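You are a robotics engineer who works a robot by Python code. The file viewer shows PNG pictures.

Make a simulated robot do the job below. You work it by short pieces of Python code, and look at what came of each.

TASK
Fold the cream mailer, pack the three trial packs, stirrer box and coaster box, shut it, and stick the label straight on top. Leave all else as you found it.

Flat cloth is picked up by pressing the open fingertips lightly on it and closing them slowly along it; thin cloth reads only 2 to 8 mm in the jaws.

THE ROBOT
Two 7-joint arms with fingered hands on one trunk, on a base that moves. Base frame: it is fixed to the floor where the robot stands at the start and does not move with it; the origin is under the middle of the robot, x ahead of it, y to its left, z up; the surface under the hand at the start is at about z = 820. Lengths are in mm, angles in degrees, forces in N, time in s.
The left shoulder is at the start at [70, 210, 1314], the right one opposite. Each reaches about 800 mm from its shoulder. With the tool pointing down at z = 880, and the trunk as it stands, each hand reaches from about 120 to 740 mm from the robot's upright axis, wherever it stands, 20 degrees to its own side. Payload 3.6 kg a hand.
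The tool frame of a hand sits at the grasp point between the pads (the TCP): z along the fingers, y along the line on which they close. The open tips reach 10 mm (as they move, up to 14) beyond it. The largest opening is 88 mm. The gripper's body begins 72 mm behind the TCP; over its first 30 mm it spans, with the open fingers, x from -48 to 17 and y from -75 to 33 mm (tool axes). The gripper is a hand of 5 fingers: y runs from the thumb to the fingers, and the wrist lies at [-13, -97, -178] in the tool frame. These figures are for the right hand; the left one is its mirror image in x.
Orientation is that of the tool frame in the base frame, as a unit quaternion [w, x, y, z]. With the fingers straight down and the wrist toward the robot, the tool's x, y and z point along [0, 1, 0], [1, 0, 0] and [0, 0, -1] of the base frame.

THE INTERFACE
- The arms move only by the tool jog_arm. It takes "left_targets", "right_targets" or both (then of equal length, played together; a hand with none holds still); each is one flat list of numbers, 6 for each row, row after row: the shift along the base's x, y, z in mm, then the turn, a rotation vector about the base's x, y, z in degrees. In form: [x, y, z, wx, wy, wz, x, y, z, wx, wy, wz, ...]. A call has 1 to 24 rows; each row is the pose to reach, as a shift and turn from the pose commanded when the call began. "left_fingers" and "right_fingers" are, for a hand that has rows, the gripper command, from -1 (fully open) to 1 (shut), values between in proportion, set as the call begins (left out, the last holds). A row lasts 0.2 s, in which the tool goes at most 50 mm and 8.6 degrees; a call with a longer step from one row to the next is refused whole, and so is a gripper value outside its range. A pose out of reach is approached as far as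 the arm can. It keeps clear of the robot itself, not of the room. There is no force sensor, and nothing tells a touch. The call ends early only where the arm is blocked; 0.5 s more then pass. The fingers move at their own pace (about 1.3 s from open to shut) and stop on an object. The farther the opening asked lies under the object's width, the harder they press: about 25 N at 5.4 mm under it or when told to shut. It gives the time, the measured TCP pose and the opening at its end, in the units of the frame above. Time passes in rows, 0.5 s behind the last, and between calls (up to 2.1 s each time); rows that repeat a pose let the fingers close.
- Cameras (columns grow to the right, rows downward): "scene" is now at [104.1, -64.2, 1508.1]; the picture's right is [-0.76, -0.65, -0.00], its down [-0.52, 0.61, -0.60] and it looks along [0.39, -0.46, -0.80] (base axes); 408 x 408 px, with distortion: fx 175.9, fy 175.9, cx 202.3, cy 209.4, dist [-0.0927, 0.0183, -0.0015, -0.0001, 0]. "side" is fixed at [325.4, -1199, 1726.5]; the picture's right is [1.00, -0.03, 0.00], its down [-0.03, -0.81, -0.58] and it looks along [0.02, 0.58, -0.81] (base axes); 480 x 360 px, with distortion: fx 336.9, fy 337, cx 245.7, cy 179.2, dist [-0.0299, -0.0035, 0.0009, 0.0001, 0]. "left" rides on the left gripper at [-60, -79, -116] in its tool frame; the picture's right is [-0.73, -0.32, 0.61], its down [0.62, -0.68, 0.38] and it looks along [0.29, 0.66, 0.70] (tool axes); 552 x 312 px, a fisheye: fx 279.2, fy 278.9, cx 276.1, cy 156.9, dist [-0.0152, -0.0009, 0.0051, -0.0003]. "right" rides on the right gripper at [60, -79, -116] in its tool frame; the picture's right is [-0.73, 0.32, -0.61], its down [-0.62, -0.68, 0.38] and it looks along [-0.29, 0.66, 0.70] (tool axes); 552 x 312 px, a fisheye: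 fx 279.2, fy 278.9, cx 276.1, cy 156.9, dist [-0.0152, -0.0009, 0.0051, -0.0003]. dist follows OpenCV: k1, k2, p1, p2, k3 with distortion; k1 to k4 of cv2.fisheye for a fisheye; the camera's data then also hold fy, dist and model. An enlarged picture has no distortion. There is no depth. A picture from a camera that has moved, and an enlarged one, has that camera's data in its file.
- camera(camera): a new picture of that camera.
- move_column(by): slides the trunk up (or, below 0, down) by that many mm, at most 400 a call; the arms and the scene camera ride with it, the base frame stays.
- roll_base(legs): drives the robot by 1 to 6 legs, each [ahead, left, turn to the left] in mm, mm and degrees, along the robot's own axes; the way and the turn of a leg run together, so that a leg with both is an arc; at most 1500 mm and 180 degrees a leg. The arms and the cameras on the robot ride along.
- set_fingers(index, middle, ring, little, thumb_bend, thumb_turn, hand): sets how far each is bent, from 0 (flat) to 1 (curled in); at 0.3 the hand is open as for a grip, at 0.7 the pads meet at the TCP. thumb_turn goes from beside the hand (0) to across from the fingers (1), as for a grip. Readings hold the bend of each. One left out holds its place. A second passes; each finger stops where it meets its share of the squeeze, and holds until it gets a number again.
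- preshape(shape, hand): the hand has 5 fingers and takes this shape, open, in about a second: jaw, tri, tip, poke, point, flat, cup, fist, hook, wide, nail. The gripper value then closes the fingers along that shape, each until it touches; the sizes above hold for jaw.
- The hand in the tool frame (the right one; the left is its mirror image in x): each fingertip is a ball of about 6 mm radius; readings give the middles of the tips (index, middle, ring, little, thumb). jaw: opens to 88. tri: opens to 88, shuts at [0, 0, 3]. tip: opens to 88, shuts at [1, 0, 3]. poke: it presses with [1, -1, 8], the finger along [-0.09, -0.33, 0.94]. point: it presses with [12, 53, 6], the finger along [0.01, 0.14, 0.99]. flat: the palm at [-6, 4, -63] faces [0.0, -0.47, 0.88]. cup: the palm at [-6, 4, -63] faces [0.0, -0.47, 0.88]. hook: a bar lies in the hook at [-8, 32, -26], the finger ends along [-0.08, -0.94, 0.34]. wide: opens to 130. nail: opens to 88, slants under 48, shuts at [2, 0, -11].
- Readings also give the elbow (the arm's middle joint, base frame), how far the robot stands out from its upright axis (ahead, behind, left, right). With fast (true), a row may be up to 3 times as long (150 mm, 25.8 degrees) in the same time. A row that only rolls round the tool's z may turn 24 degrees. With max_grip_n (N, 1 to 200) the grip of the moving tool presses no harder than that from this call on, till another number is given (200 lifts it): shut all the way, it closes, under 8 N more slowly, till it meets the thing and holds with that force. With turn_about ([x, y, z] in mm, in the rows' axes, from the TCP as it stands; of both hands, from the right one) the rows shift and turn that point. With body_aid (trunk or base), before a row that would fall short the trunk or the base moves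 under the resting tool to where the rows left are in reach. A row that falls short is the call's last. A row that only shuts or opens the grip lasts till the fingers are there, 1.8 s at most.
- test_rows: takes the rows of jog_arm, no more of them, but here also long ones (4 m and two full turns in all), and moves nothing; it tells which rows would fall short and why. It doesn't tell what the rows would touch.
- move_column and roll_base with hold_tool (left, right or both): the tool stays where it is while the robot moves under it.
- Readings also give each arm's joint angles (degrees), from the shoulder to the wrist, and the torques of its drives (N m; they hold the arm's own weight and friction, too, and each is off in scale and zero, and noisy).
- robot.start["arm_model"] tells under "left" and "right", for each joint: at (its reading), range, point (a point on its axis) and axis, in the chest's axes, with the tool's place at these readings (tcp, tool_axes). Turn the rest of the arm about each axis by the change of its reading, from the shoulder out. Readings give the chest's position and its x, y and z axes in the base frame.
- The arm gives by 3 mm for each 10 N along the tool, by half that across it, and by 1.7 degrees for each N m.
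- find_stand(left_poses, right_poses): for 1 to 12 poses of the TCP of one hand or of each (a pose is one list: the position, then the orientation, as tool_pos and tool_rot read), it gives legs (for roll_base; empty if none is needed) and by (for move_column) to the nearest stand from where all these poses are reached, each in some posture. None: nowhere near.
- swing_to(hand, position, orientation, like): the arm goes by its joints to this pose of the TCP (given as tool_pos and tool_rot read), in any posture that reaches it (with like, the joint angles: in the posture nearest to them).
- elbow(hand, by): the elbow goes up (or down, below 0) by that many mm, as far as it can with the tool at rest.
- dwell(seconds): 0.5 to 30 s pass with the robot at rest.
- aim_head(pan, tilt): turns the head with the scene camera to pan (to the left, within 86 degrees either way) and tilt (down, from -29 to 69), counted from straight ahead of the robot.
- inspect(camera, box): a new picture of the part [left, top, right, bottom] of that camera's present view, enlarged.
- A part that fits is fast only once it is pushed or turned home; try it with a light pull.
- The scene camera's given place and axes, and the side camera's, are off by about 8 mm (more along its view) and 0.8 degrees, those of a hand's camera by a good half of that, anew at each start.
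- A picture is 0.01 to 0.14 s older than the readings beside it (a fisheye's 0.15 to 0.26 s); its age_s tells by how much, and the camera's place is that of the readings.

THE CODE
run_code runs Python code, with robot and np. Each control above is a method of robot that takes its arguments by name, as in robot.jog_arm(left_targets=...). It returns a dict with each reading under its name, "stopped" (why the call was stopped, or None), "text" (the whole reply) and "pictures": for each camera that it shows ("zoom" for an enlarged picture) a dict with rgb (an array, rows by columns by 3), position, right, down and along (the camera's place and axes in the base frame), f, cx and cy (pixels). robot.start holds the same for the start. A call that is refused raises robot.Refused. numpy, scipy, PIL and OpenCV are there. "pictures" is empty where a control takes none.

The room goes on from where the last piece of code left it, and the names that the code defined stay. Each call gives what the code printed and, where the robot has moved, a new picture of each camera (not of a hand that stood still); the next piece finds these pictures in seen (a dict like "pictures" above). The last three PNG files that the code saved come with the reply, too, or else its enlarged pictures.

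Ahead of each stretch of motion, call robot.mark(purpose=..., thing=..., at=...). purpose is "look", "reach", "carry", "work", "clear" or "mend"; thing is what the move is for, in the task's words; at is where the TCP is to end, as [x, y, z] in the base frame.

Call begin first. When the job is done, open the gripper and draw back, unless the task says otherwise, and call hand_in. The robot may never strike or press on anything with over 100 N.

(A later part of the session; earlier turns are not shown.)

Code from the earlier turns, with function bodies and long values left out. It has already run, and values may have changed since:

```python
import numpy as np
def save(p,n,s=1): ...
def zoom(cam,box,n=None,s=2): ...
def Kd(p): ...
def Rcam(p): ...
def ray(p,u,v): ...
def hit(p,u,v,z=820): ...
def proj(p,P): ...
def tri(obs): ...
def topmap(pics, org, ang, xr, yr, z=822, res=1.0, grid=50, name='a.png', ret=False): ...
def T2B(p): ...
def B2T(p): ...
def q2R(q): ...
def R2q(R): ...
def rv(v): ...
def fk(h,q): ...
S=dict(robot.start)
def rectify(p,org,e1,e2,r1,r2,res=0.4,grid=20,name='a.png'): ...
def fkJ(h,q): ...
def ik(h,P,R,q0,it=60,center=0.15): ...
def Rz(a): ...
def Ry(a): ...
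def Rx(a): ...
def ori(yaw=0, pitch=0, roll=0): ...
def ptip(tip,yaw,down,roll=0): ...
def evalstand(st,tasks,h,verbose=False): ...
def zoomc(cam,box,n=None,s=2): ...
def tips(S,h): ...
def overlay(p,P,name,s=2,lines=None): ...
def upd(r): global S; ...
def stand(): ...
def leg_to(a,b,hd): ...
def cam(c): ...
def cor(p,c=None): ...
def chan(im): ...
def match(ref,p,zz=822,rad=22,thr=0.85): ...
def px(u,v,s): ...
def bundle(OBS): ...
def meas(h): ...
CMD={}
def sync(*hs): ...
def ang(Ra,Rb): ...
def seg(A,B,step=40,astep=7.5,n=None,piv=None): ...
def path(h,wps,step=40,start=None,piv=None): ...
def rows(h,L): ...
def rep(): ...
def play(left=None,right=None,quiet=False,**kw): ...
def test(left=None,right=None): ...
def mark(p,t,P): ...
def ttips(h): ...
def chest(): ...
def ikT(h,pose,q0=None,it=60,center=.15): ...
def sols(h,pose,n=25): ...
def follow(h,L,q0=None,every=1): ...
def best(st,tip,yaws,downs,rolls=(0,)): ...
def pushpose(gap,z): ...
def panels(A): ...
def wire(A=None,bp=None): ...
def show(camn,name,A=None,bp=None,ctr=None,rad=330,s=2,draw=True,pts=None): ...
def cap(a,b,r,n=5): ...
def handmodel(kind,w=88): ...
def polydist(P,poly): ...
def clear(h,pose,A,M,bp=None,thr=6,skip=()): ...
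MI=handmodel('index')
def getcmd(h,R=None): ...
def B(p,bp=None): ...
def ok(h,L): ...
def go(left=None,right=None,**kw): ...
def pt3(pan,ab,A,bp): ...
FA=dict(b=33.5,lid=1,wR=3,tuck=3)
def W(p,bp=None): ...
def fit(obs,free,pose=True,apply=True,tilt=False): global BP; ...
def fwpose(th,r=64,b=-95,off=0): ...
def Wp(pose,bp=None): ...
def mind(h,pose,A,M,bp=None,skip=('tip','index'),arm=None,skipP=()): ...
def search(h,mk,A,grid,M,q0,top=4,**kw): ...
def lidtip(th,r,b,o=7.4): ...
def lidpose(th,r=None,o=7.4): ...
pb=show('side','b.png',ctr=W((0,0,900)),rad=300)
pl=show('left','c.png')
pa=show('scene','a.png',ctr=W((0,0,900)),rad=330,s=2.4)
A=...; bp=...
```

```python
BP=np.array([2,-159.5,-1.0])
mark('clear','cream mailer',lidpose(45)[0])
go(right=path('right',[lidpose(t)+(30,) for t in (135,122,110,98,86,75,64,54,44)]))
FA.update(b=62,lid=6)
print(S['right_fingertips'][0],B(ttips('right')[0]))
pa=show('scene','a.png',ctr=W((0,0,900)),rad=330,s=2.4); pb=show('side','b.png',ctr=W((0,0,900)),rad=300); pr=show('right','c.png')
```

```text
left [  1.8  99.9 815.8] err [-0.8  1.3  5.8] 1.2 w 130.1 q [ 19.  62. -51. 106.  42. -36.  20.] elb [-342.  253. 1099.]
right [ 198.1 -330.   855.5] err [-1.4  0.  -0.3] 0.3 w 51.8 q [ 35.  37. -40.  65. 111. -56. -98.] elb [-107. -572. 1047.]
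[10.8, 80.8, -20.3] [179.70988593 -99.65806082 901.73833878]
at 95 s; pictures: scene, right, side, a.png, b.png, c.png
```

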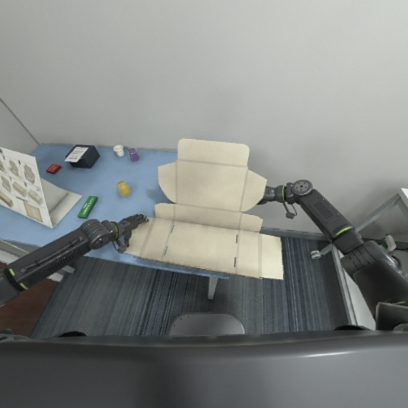

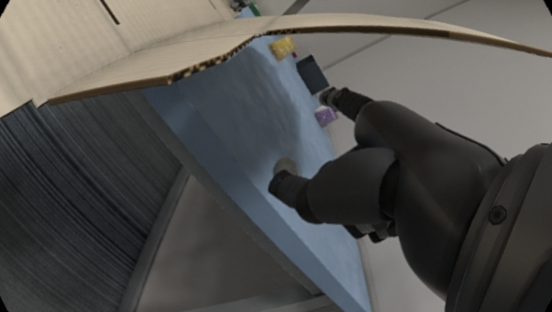

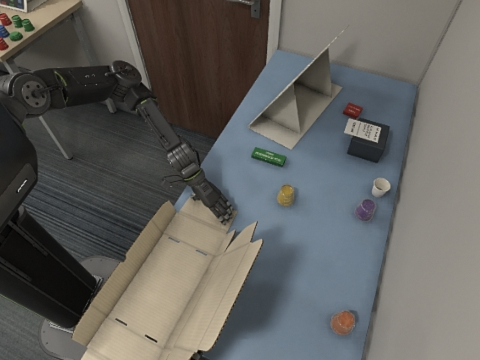

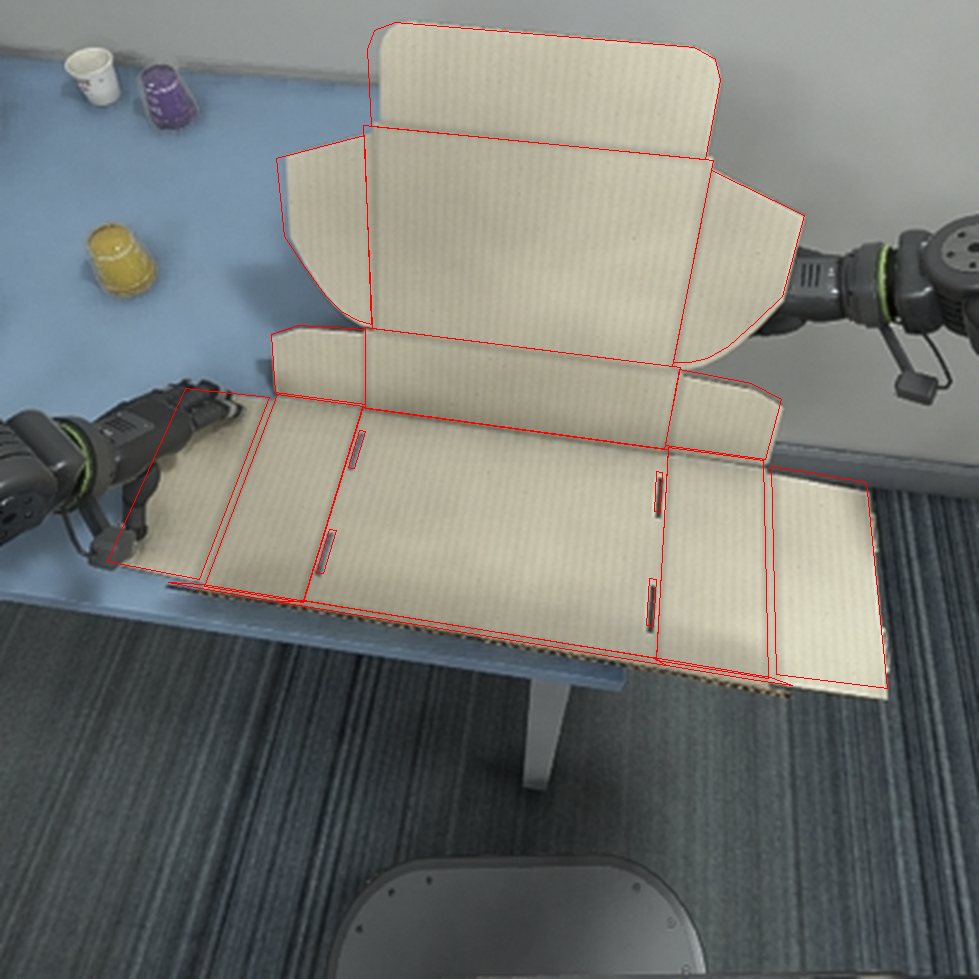

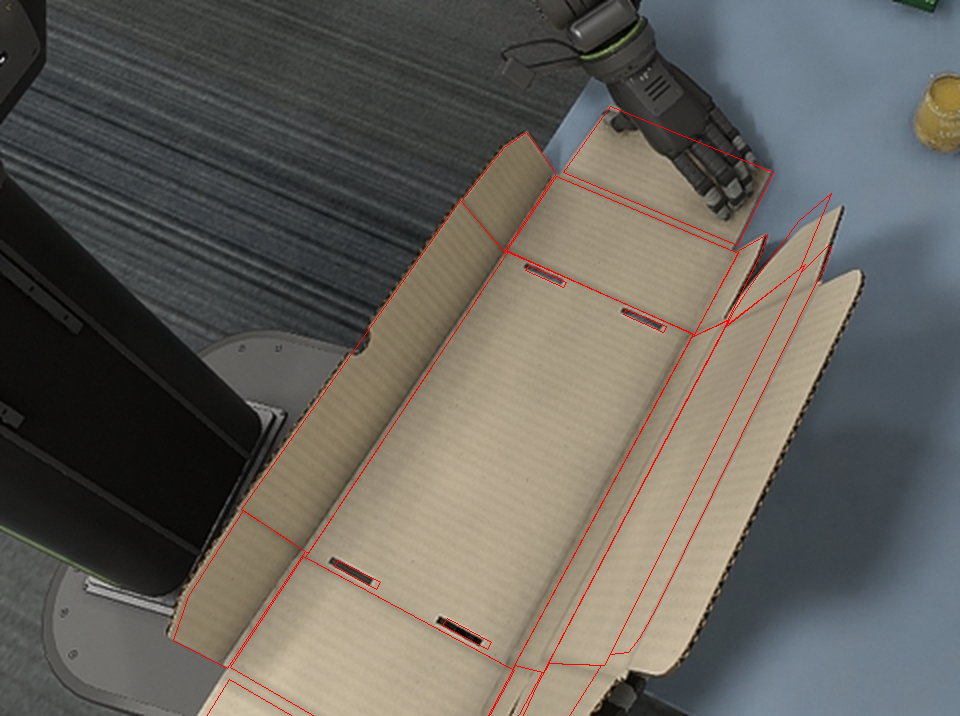

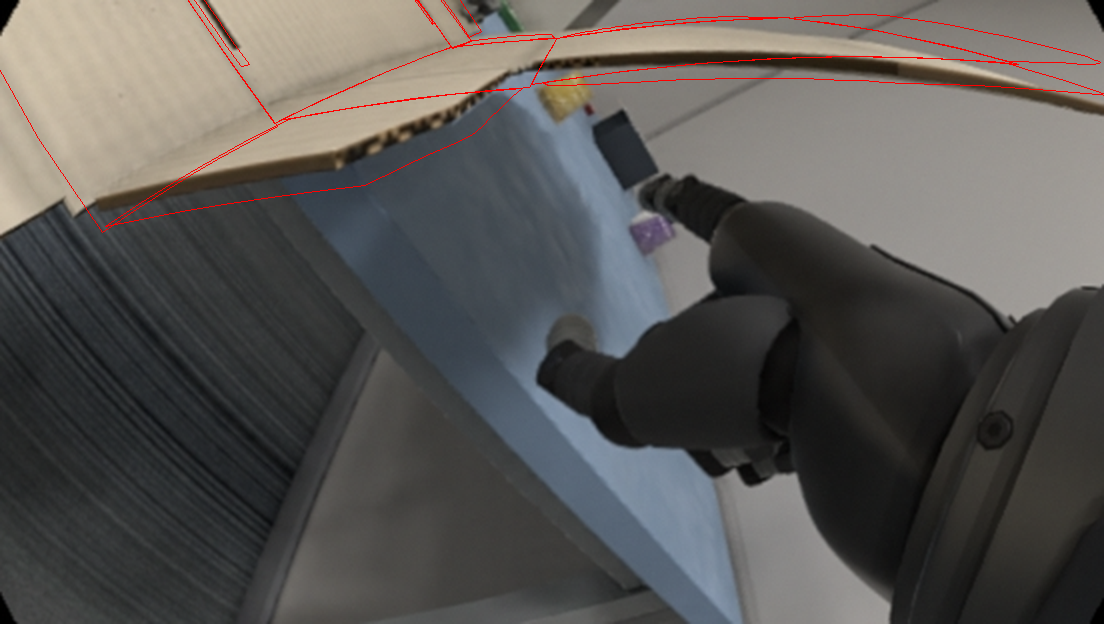

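```python
A,bp=fit([(pa,2.4,[('lid',334.5,123.5,377,129),('lid',334.5,-123.5,714,160),('wL',303,192,286,159),('wR',303,-192,806,218),('bR',147,-212,782,405),('bL',147,212,271,337),('iR',81,-293.5,868,490),('iR',-81,-293.5,887,698),('base',46,-126.5,659,497),('base',-46,-126.5,651,610),('base',46,126.5,357,451),('base',-46,126.5,326,552),('fR',-147,-212,792,694)]),
(pb,2,[('wL',303,192,842,208),('bL',147,212,766,236),('base',46,126.5,642,319),('base',-46,126.5,543,274),('base',46,-126.5,459,631),('base',-46,-126.5,352,571),('fL',-147,212,526,131),('fR',-147,-212,171,635),('tuck',401,112,860,273)]),
(pr,2,[('bR',147,-212,338,158),('bR',92,-212,98,202),('wR',303,-192,898,66)])],['b','lid','f','wR','wL','tuck'])
def eartip(e,ang_,l=66,h=42,o=7.4,A=None):
    # point just outside the ear's outer face, blank frame
    A=dict(FA if A is None else A); A[e]=ang_; panels(A); R,t=panels.T[e]
    s=1 if e[0]=='b' else -1; u=1 if e[1]=='L' else -1
    return R@np.array([s*(86.5+h),u*(129.5+l),821.7-o])+t
for a in (0,30,60,90,115,138):
    A=dict(FA,bR=a,b=FA['b']+(6 if a<80 else -3)); t=eartip('bR',a,A=A)
    print(a,t.round(),search('right',lambda y,d,r:Wp(ptip(t,y,d,r)),A,[(75,90,105,120),(10,25,40),(-60,-30,0,30)],MI,[30,45,-40,80,105,-60,-75],skip=('tip',),top=3))
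```

```text
BP [  -2.  -159.5   -1.6] {'b': 61.1, 'lid': 2.1, 'f': 71.7, 'wR': 14.8, 'wL': -0.7, 'tuck': -0.2} res [-4. -5.  0. -1. -1. -3. -1.  2.  1.  1.  1. -1.  1.  0.  0.  0. -0.  0.
  0. -1. -0.  0. -1.  2. -0. -0.  1. -2. -1. -0. -1.  0.  0.  0.  1. -0.
 -1. -0.  0.  0. -3.  0.  1. -1.  0.  0. -1.  0. 57.  0.]
0 [ 110. -196.  858.] [(np.float64(-0.1), (120, 40, -60), 0, 10), (np.float64(-0.1), (120, 40, -30), 0, 9), (np.float64(-0.1), (120, 40, 0), 0, 5)]
30 [  78. -190.  871.] [(np.float64(4.5), (105, 25, -60), 4, 13), (np.float64(4.5), (105, 25, -30), 4, 14), (np.float64(4.4), (105, 25, 0), 4, 10)]
60 [  54. -169.  881.] [(8.6, (105, 10, -30), 9, 9), (np.float64(8.5), (90, 10, -60), 8, 19), (np.float64(8.5), (90, 10, -30), 8, 21)]
90 [  53. -137.  892.] [(np.float64(10.4), (90, 10, -60), 10, 23), (np.float64(10.4), (90, 10, -30), 10, 25), (np.float64(10.4), (90, 10, 0), 10, 21)]
115 [  55. -108.  891.] [(np.float64(10.4), (75, 10, -60), 10, 38), (np.float64(10.4), (75, 10, -30), 10, 41), (np.float64(10.4), (75, 10, 0), 10, 41)]
138 [ 67. -85. 884.] [(np.float64(9.4), (75, 25, 30), 9, 40), (np.float64(9.3), (75, 25, -30), 9, 35), (np.float64(9.3), (75, 25, 0), 9, 38)]
at 95 s; pictures: none, as the robot has not moved
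```

```python
def widemodel():
    M=handmodel('index'); M={k:M[k] for k in('palm','wrist','cam')}
    M['ftips']=np.array([[5,70,-11,6],[-9,70,-11,6],[-23,70,-13,6],[-38,65,-31,6.]]); M['ttip']=np.array([[0,-70.5,-12.5,6]])
    M['fing']=np.array(sum([cap((x0,20,-68),(x1,56,-46+dz),8)+cap((x1,56,-46+dz),(x1,68,-24+dz),7,3) for x0,x1,dz in((12,8,0),(-7,-9,0),(-24,-23,-2),(-40,-38,-12))],[]))
    M['thumb']=np.array(cap((5,-25,-80),(3,-48,-48),12)+cap((3,-48,-48),(0,-65,-24),8,4)); return M
MW=widemodel()
def earpose(e,a,l=66,h=42):
    A=dict(FA); w=e[0]; A[w]=FA[w]+float(np.interp(a,[0,20,70,100,140],[0,8,5,0,-5]))
    t=eartip(e,a,l,h,A=A); f=lambda v:float(np.interp(a,[0,30,60,90,140],v))
    if e=='bR': return Wp(ptip(t,f([103,100,92,86,75]),f([16,18,18,18,22]),f([-35,-30,-25,-20,-10])))
    if e=='fR': return Wp(ptip(t,f([45,50,58,66,80]),f([32,32,32,32,34]),f([50,50,50,45,40])))
H3=(np.array([-46,-124,813.]),ori(-90))
for a in (-20,0,30,60,90,115,140): 
    A=dict(FA,bR=max(a,0)); print(a,clear('right',earpose('bR',a),A,MI),clear('left',Wp(H3),A,MW,skip=('ftips','ttip')))
for psi in (110,120,130): print(psi,clear('left',Wp(H3),dict(FA,iR=psi),MW,skip=('ftips','ttip')))
P,R=CMD['left']
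L=path('left',[(P+[0,0,20],R,10),Wp(((0,215,865),ori(-40)))+(40,),Wp(((-25,80,865),ori(-80)))+(45,),Wp((H3[0]+[0,0,30],H3[1]))+(45,),Wp((H3[0]+[0,0,9],H3[1]))+(20,),Wp(H3)+(4,)])
print([round(mind('left',p,FA,MW,skip=('ftips','ttip'),skipP=('base','sL','iL','sR'))) for p in L]); follow('left',L,every=5)
Rr=path('right',[Wp(ptip((165,-150,880),92,14,-25))+(20,),earpose('bR',-25)+(15,)])
print([round(mind('right',p,FA,MI,skip=())) for p in Rr])
F=path('right',[earpose('bR',a)+(15,) for a in range(-10,141,10)],start=Rr[-1]); print(ok('right',Rr+F),ok('left',L))
```

```text
-20 [] ['thumb-base 6']
0 ['tip-bR 0', 'index-bR -1'] ['thumb-base 6']
30 ['tip-bR -4', 'index-bR -0'] ['thumb-base 6']
60 ['tip-bR -2', 'index-bR 6'] ['thumb-base 6']
90 ['tip-bR -0'] ['thumb-base 6']
115 ['tip-bR -1'] ['thumb-base 6']
140 ['tip-bR -3'] ['thumb-base 6']
110 ['fing-iR 5', 'thumb-base 6']
120 ['fing-iR -2', 'thumb-base 6']
130 ['fing-iR -8', 'thumb-base 6']
[16, 26, 35, 34, 35, 39, 44, 50, 51, 54, 56, 59, 56, 52, 48, 43, 37, 28, 18, 15, 12, 9]
0 [  3.  99. 820.] [ 20.  61. -51. 106.  43. -38.  20.] 0.0 38 elb [-338.  252. 1096.] wr [-87. 138. 998.]
5 [  4.  55. 865.] [ 32.  63. -58. 109.  69. -42. -14.] 0.0 35 elb [-312.  259. 1116.] wr [ -60.  129. 1043.]
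10 [-20. -56. 865.] [ 43.  51. -70. 109.  80. -51. -39.] 0.0 30 elb [-252.  228. 1097.] wr [ -33.   40. 1043.]
15 [ -46. -242.  847.] [ 49.  24. -84. 102.  67. -53. -27.] 0.0 28 elb [-163.  116. 1058.] wr [ -34. -144. 1025.]
20 [ -51. -282.  816.] [ 47.  16. -87.  94.  65. -51. -29.] 0.0 30 elb [-156.   77. 1042.] wr [ -36. -186.  994.]
21 [ -51. -282.  813.] [ 47.  16. -87.  93.  65. -50. -29.] 0.0 31 elb [-157.   76. 1041.] wr [ -36. -186.  991.]
[36, 37, 35, 29, 27, 27]
True True
at 95 s; pictures: scene, side
```

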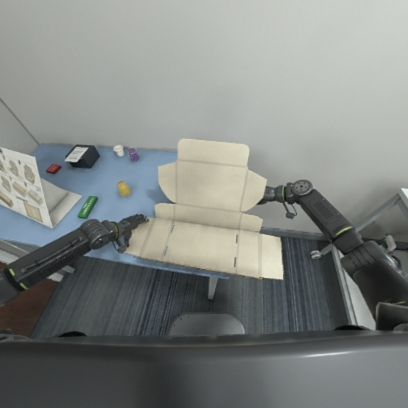

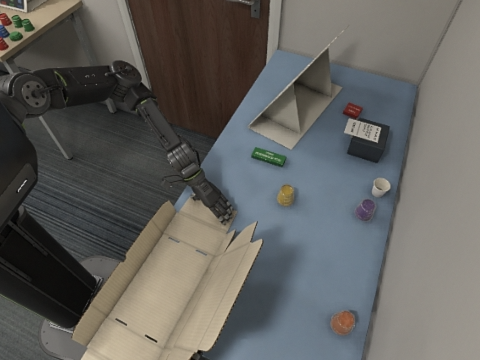

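```python
H3=(np.array([-46,-120,812.5]),ori(-90))
P,R=CMD['left']
L=path('left',[(P+[0,0,20],R,10),Wp(((0,215,865),ori(-40)))+(40,),Wp(((-25,80,865),ori(-80)))+(45,),Wp((H3[0]+[0,0,30],H3[1]))+(45,),Wp((H3[0]+[0,0,9],H3[1]))+(20,),Wp(H3)+(4.5,)])
mark('reach','cream mailer',Wp(H3)[0])
go(L,[CMD['right']]*(len(L)-len(Rr))+Rr)
print(B(ttips('left')).round(1))
mark('work','cream mailer',earpose('bR',140)[0])
go(right=path('right',[earpose('bR',a)+(15,) for a in range(-10,91,10)]))
FA['bR']=88
print(S['right_fingertips'][0],B(ttips('right')[0]))
pa=show('scene','a.png',ctr=W((20,-100,880)),rad=220,s=2.4); pb=show('side','b.png',ctr=W((20,-100,880)),rad=200); pr=show('right','c.png')
```

```text
left [ -53.3 -278.9  815.5] err [-2.1 -0.7  3. ] 0.3 w 130.2 q [ 39.  16. -77.  96.  60. -58. -33.] elb [-183.   72. 1014.]
right [ 189.1 -406.   808.8] err [ 1.5 -2.9 -0.5] 0.1 w 51.8 q [  39.   33.  -36.   39.  112.  -80. -146.] elb [ -89. -553. 1050.]
[[ -53.5 -190.2  827.6]
 [ -39.3 -191.9  826.3]
 [ -25.5 -191.2  829.8]
 [  -9.7 -186.2  848.1]
 [ -47.7  -49.8  828.3]]
left [ -53.3 -278.6  815.4] err [-2.1 -0.4  2.9] 0.3 w 130.1 q [ 39.  16. -77.  96.  60. -58. -33.] elb [-183.   72. 1014.]
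right [  66.7 -367.9  849.1] err [ 0.4  0.8 -0.2] 0.2 w 53.6 q [ 14.  60. -42. 101. 112. -38. -96.] elb [-193. -675. 1084.]
[9.0, 83.3, -22.7] [  47.19194318 -135.34887195  890.80059717]
at 106 s; pictures: scene, right, left, side, a.png, b.png, c.png
```

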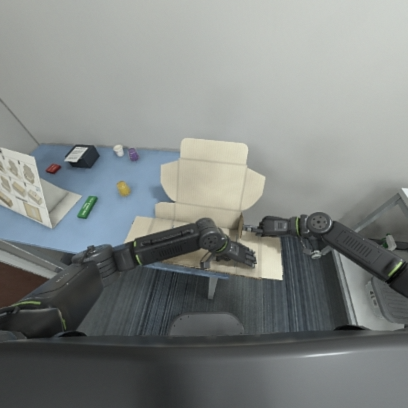

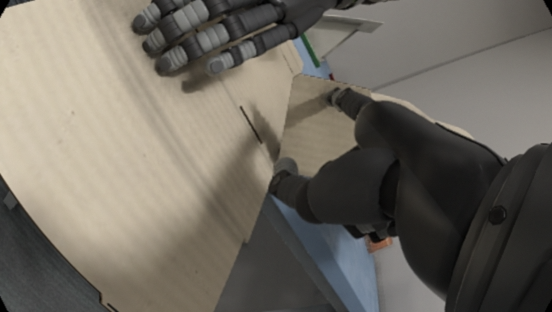

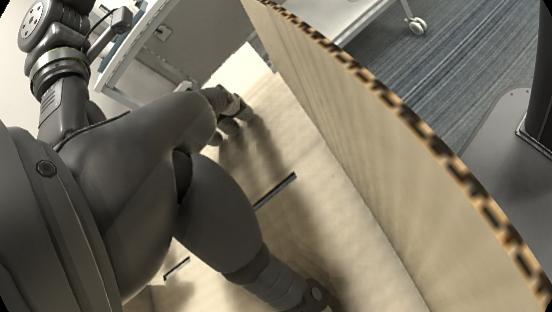

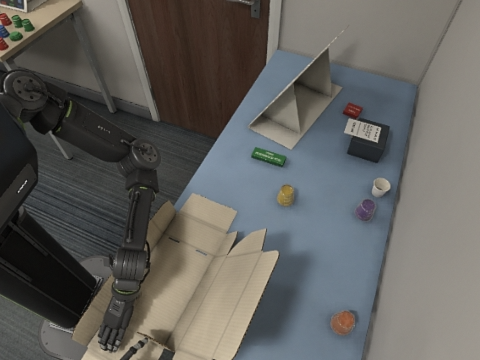

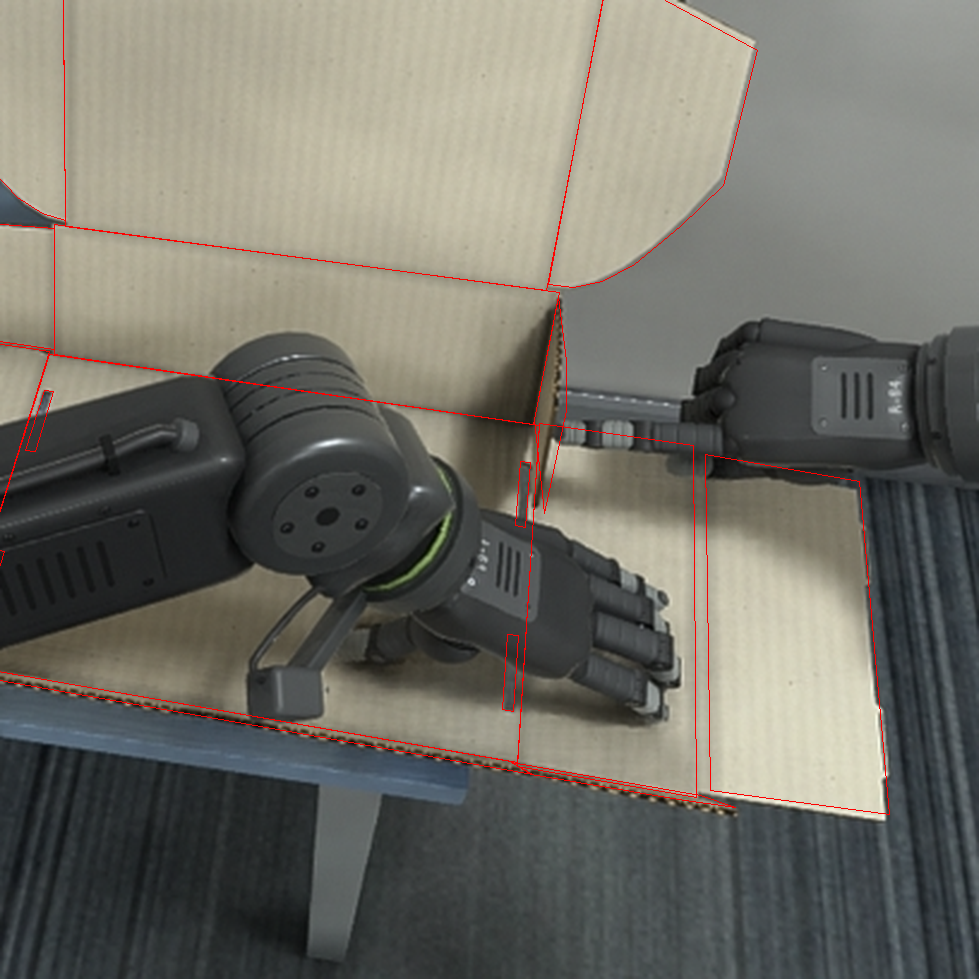

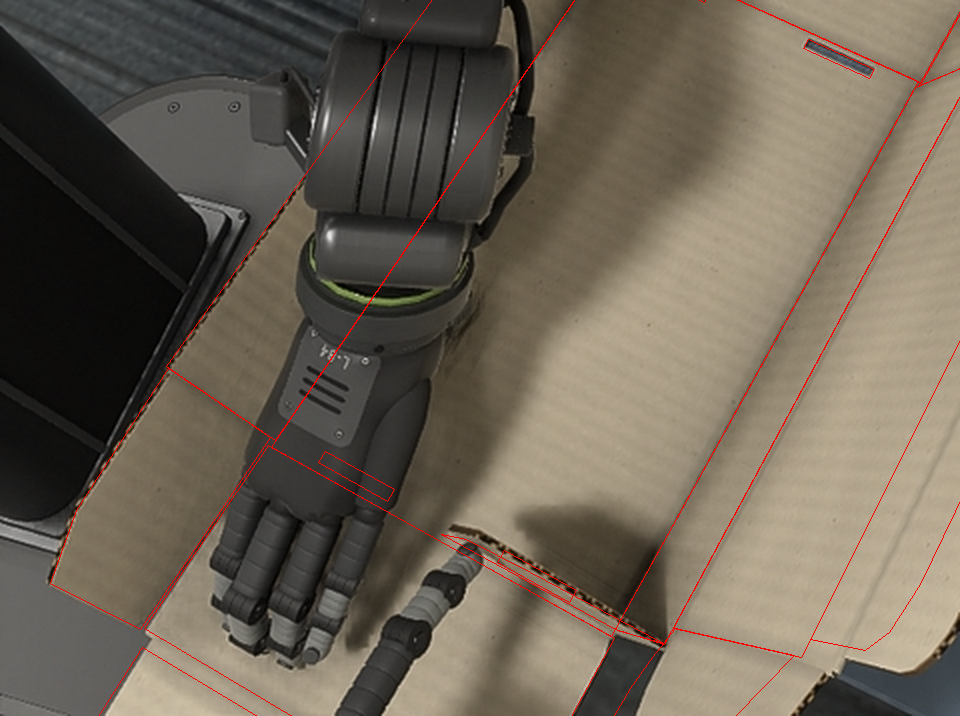

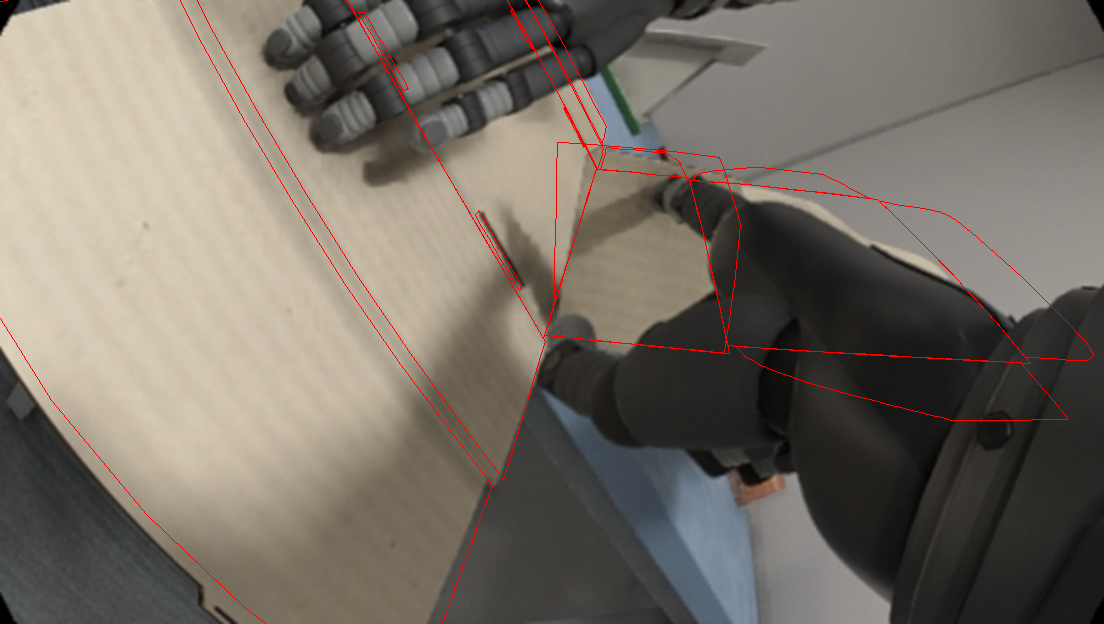

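```python
def earpose(e,a,l=66,h=42):
    A=dict(FA); w=e[0]; A[w]=FA[w]+float(np.interp(a,[0,20,70,100,150],[0,6,2,-3,-10]))
    t=eartip(e,a,l,h,A=A); f=lambda v:float(np.interp(a,[0,30,60,90,140],v))
    if e=='bR': return Wp(ptip(t,f([103,100,92,86,72]),f([16,18,18,18,24]),f([-35,-30,-25,-20,-10])))
    if e=='fR': return Wp(ptip(t,f([45,50,58,66,80]),f([32,32,32,32,34]),f([50,50,50,45,40])))
print(clear('right',earpose('bR',146,h=36),dict(FA,b=52,bR=142),MI))
go(right=path('right',[earpose('bR',a,h=36)+(15,) for a in (102,114,126,136,146)]))
A=dict(FA,b=52,bR=140)
print(S['right_fingertips'][0],B(ttips('right')[0]))
pa=show('scene','a.png',A=A,ctr=W((20,-100,880)),rad=220,s=2.4); pb=show('side','b.png',A=A,ctr=W((20,-100,880)),rad=200)
```

```text
['tip-bR -5', 'index-bR 5']
left [ -53.  -278.8  815.4] err [-1.7 -0.6  2.9] 0.4 w 130.1 q [ 39.  16. -77.  96.  60. -58. -33.] elb [-183.   72. 1014.]
right [  65.7 -316.2  840.9] err [-0.2  1.1  1. ] 0.2 w 51.5 q [ 22.  55. -53. 107.  72. -30. -39.] elb [-169. -652. 1070.]
[18.1, 80.4, -20.9] [ 66.57396233 -77.39048928 875.77666884]
at 109 s; pictures: scene, right, side, a.png, b.png
```

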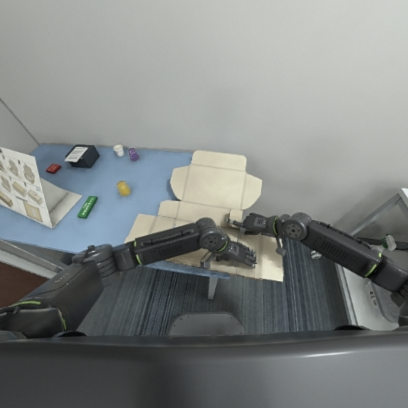

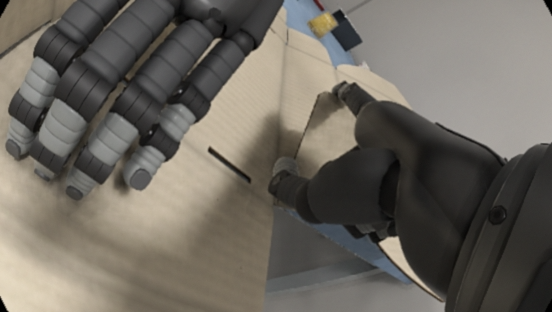

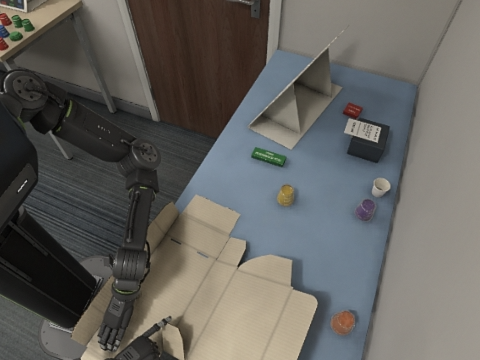

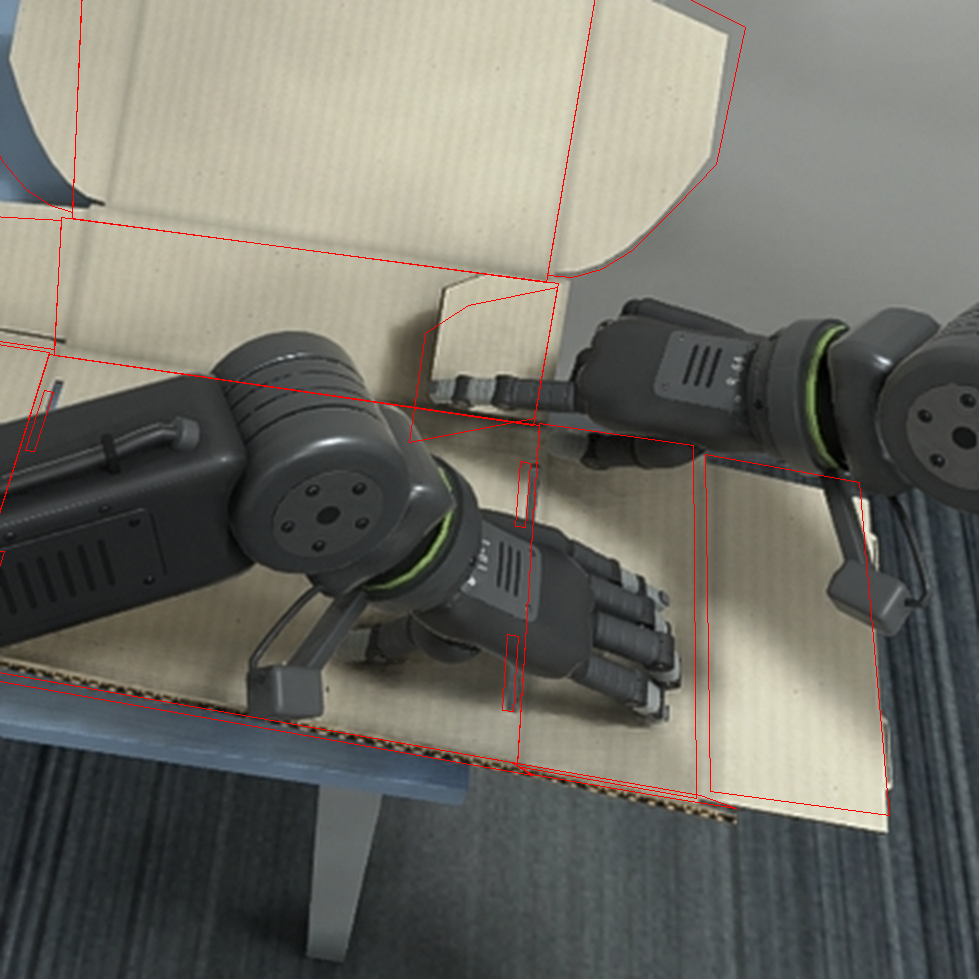

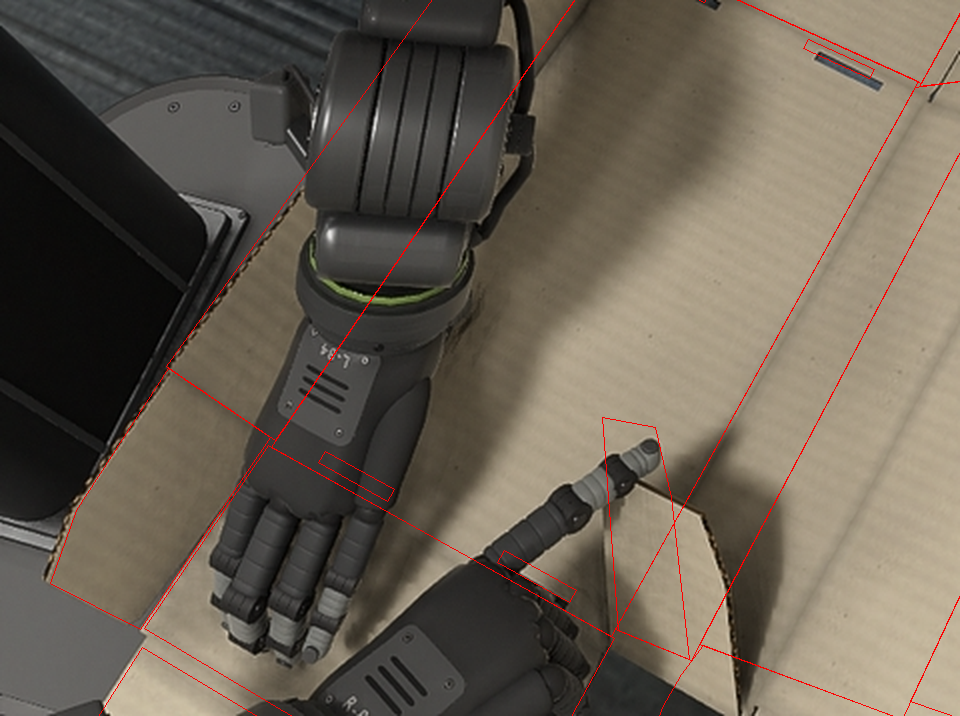

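```python
FA0=dict(FA); FA.update(b=25,bR=125)
A,bp=fit([(pa,2.4,[('wR',303,-192,728,35),('wL',239,192,10,60),('bR',147,-212,443,289),('bR',92,-212,432,398),('b',164.5,-129.5,570,281),('iR',81,-293.5,868,494),('iR',-81,-293.5,887,831),('base',46,-126.5,531,491),('fR',-147,-212,738,820),('lid',166,124,104,204)]),
(pb,2,[('bR',147,-212,700,513),('base',46,126.5,848,70),('fR',-147,-212,46,578),('b',164.5,-129.5,742,712)])],['b','bR','f'])
FA['b']=FA0['b']
mark('clear','cream mailer',earpose('bR',30)[0])
go(right=path('right',[earpose('bR',a,h=36)+(20,) for a in (130,112,95,78,60,42,28)]))
FA['bR']=60
pa=show('scene','a.png',ctr=W((20,-60,900)),rad=280,s=2.4); pb=show('side','b.png',ctr=W((20,-60,880)),rad=240)
```

```text
BP [   1.  -161.8   -3.4] {'b': 28.9, 'bR': 135.0, 'f': 71.4} res [  1.  -2.  -0.  -0.   5.  -2.   2.  -1.  -2.   0.   1.   0.   1.  -1.
  -0.   3.  -2.  -1.  -1.   1.   3. -11.  -0.  -0.  -1.  -1.  -3.   0.]
left [ -53.5 -278.7  815.3] err [-2.2 -0.5  2.8] 0.3 w 130.2 q [ 39.  16. -77.  96.  60. -58. -32.] elb [-182.   72. 1014.]
right [ 118.4 -417.9  830.3] err [ 0.9  0.2 -0.4] 0.2 w 51.5 q [  22.   52.  -38.   76.  120.  -62. -128.] elb [-164. -643. 1062.]
at 112 s; pictures: scene, right, side, a.png, b.png
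```

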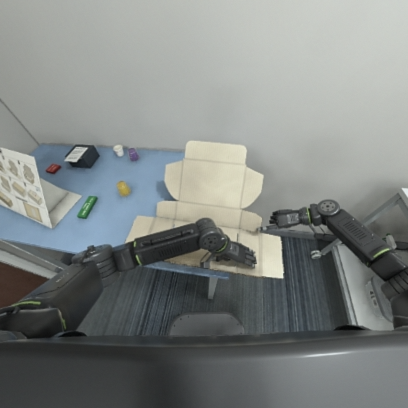

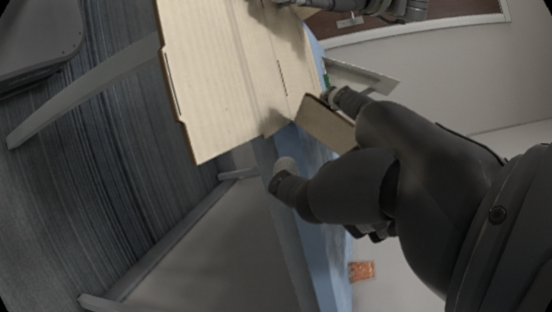

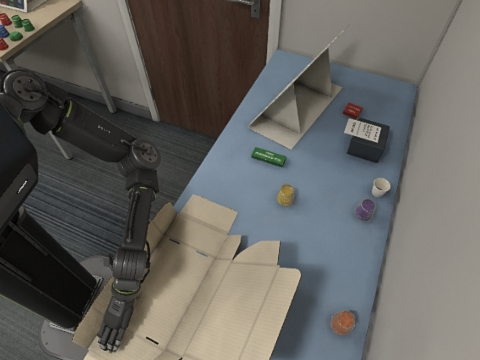

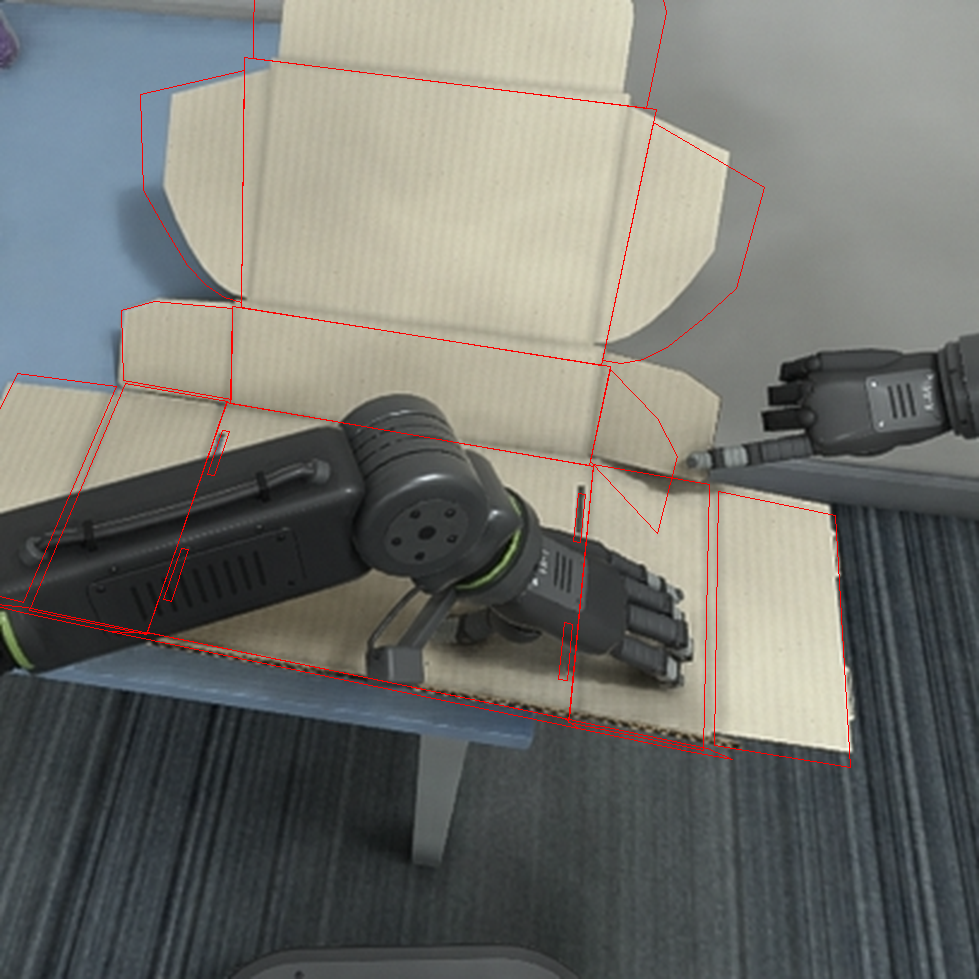

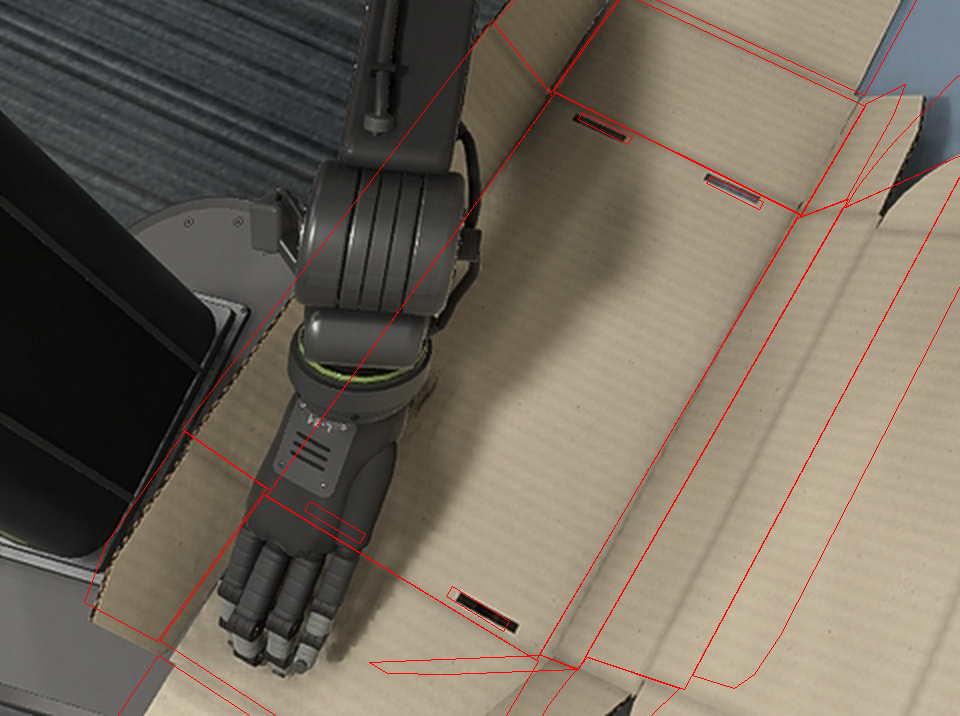

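```python
FA.update(b=42,bR=20)
pr=show('right','c.png',draw=False)
A,bp=fit([(pa,2.4,[('wR',303,-192,729,152),('wL',239,192,164,188),('wL',303,192,173,94),('bR',147,-212,720,398),('bR',158.5,-187,684,371),('iR',81,-293.5,832,502),('iR',-81,-293.5,850,750),('base',46,-126.5,581,510),('fR',-147,-212,738,746),('lid',166,124,245,297),('lid',334.5,-123.5,629,95)]),
(pb,2,[('bL',147,212,923,97),('base',46,126.5,732,187),('base',-46,126.5,601,127),('base',46,-126.5,487,613),('fR',-147,-212,91,618),('b',164.5,-129.5,630,700)]),(pr,2,[('bR',92,-212,614,188)])],['b','bR','f','lid','wR'])
print(clear('right',meas('right'),FA,MI,thr=15),S['right_fingertips'][0],B(ttips('right')[0]))
zoomc('right',[280,70,380,150],'a.png',1.6); show('scene','b.png',ctr=W((100,-190,870)),rad=90,s=2)
```

```text
BP [   2.2 -162.1   -1.6] {'b': 42.2, 'bR': 27.0, 'f': 71.0, 'lid': -1.7, 'wR': 18.9} res [ 1. -1.  0. -2.  0.  0.  0. -0.  0.  1. -1. -0.  3.  0. -2. -0.  1. -0.
  0.  1.  2.  1.  1. -1.  0.  1. -1.  0. -0. -1.  0. -1.  2. -4.  0.  0.]
['tip-bR 0', 'index-bR -4'] [10.5, 81.6, -20.6] [  71.86164108 -193.49853564  863.16003133]
at 112 s; pictures: c.png, a.png, b.png
```

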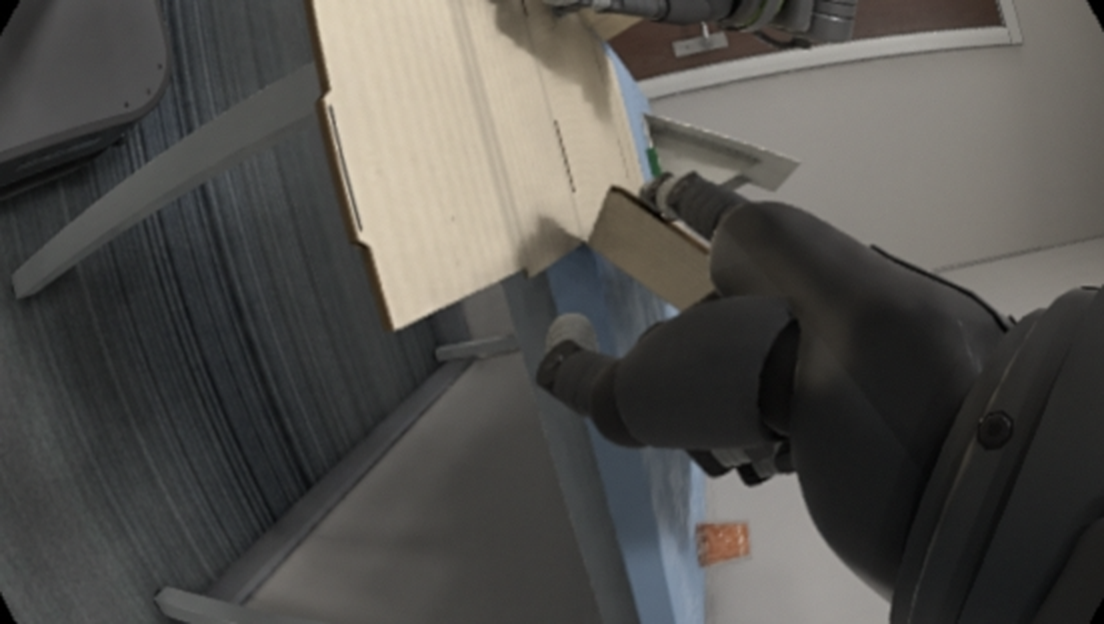

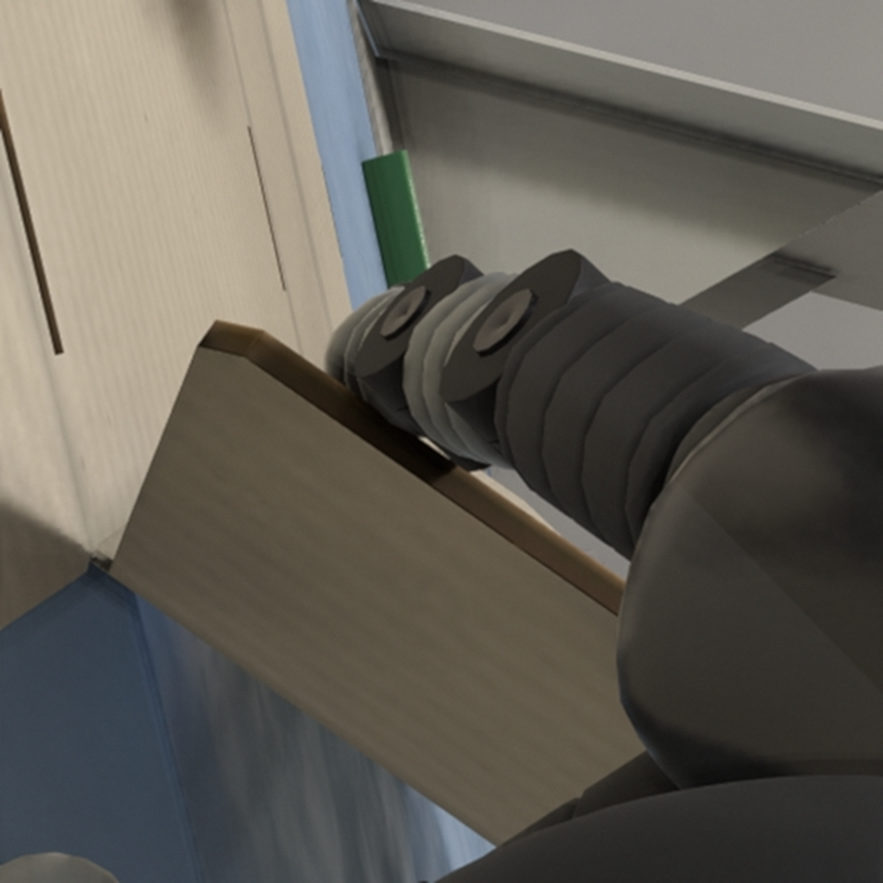

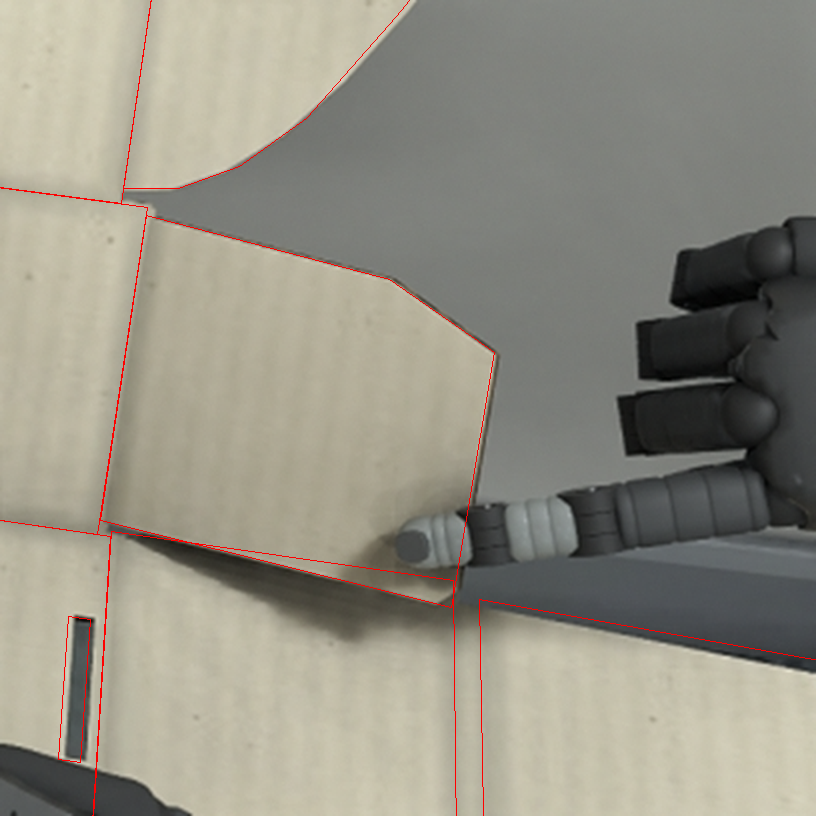

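```python
P,R=CMD['right']
mark('clear','cream mailer',P+[-5,-45,15])
go(right=path('right',[(P+[-5,-20,12],R,10),(P+[-5,-48,15],R,20)]))
FA.update(b=56,bR=55,lid=2)
pa=show('scene','a.png',ctr=W((20,-60,900)),rad=280,s=2.4); pb=show('side','b.png',ctr=W((20,-60,880)),rad=240); pr=show('right','c.png')
```

```text
left [ -53.3 -278.6  815.5] err [-2.1 -0.4  3. ] 0.4 w 130.2 q [ 39.  16. -77.  96.  60. -58. -32.] elb [-184.   74. 1015.]
right [ 112.5 -465.1  845.8] err [-0.1  1.   0.1] 0.3 w 51.5 q [  20.   57.  -36.   75.  126.  -66. -132.] elb [-172. -664. 1084.]
at 114 s; pictures: scene, right, side, a.png, b.png, c.png
```

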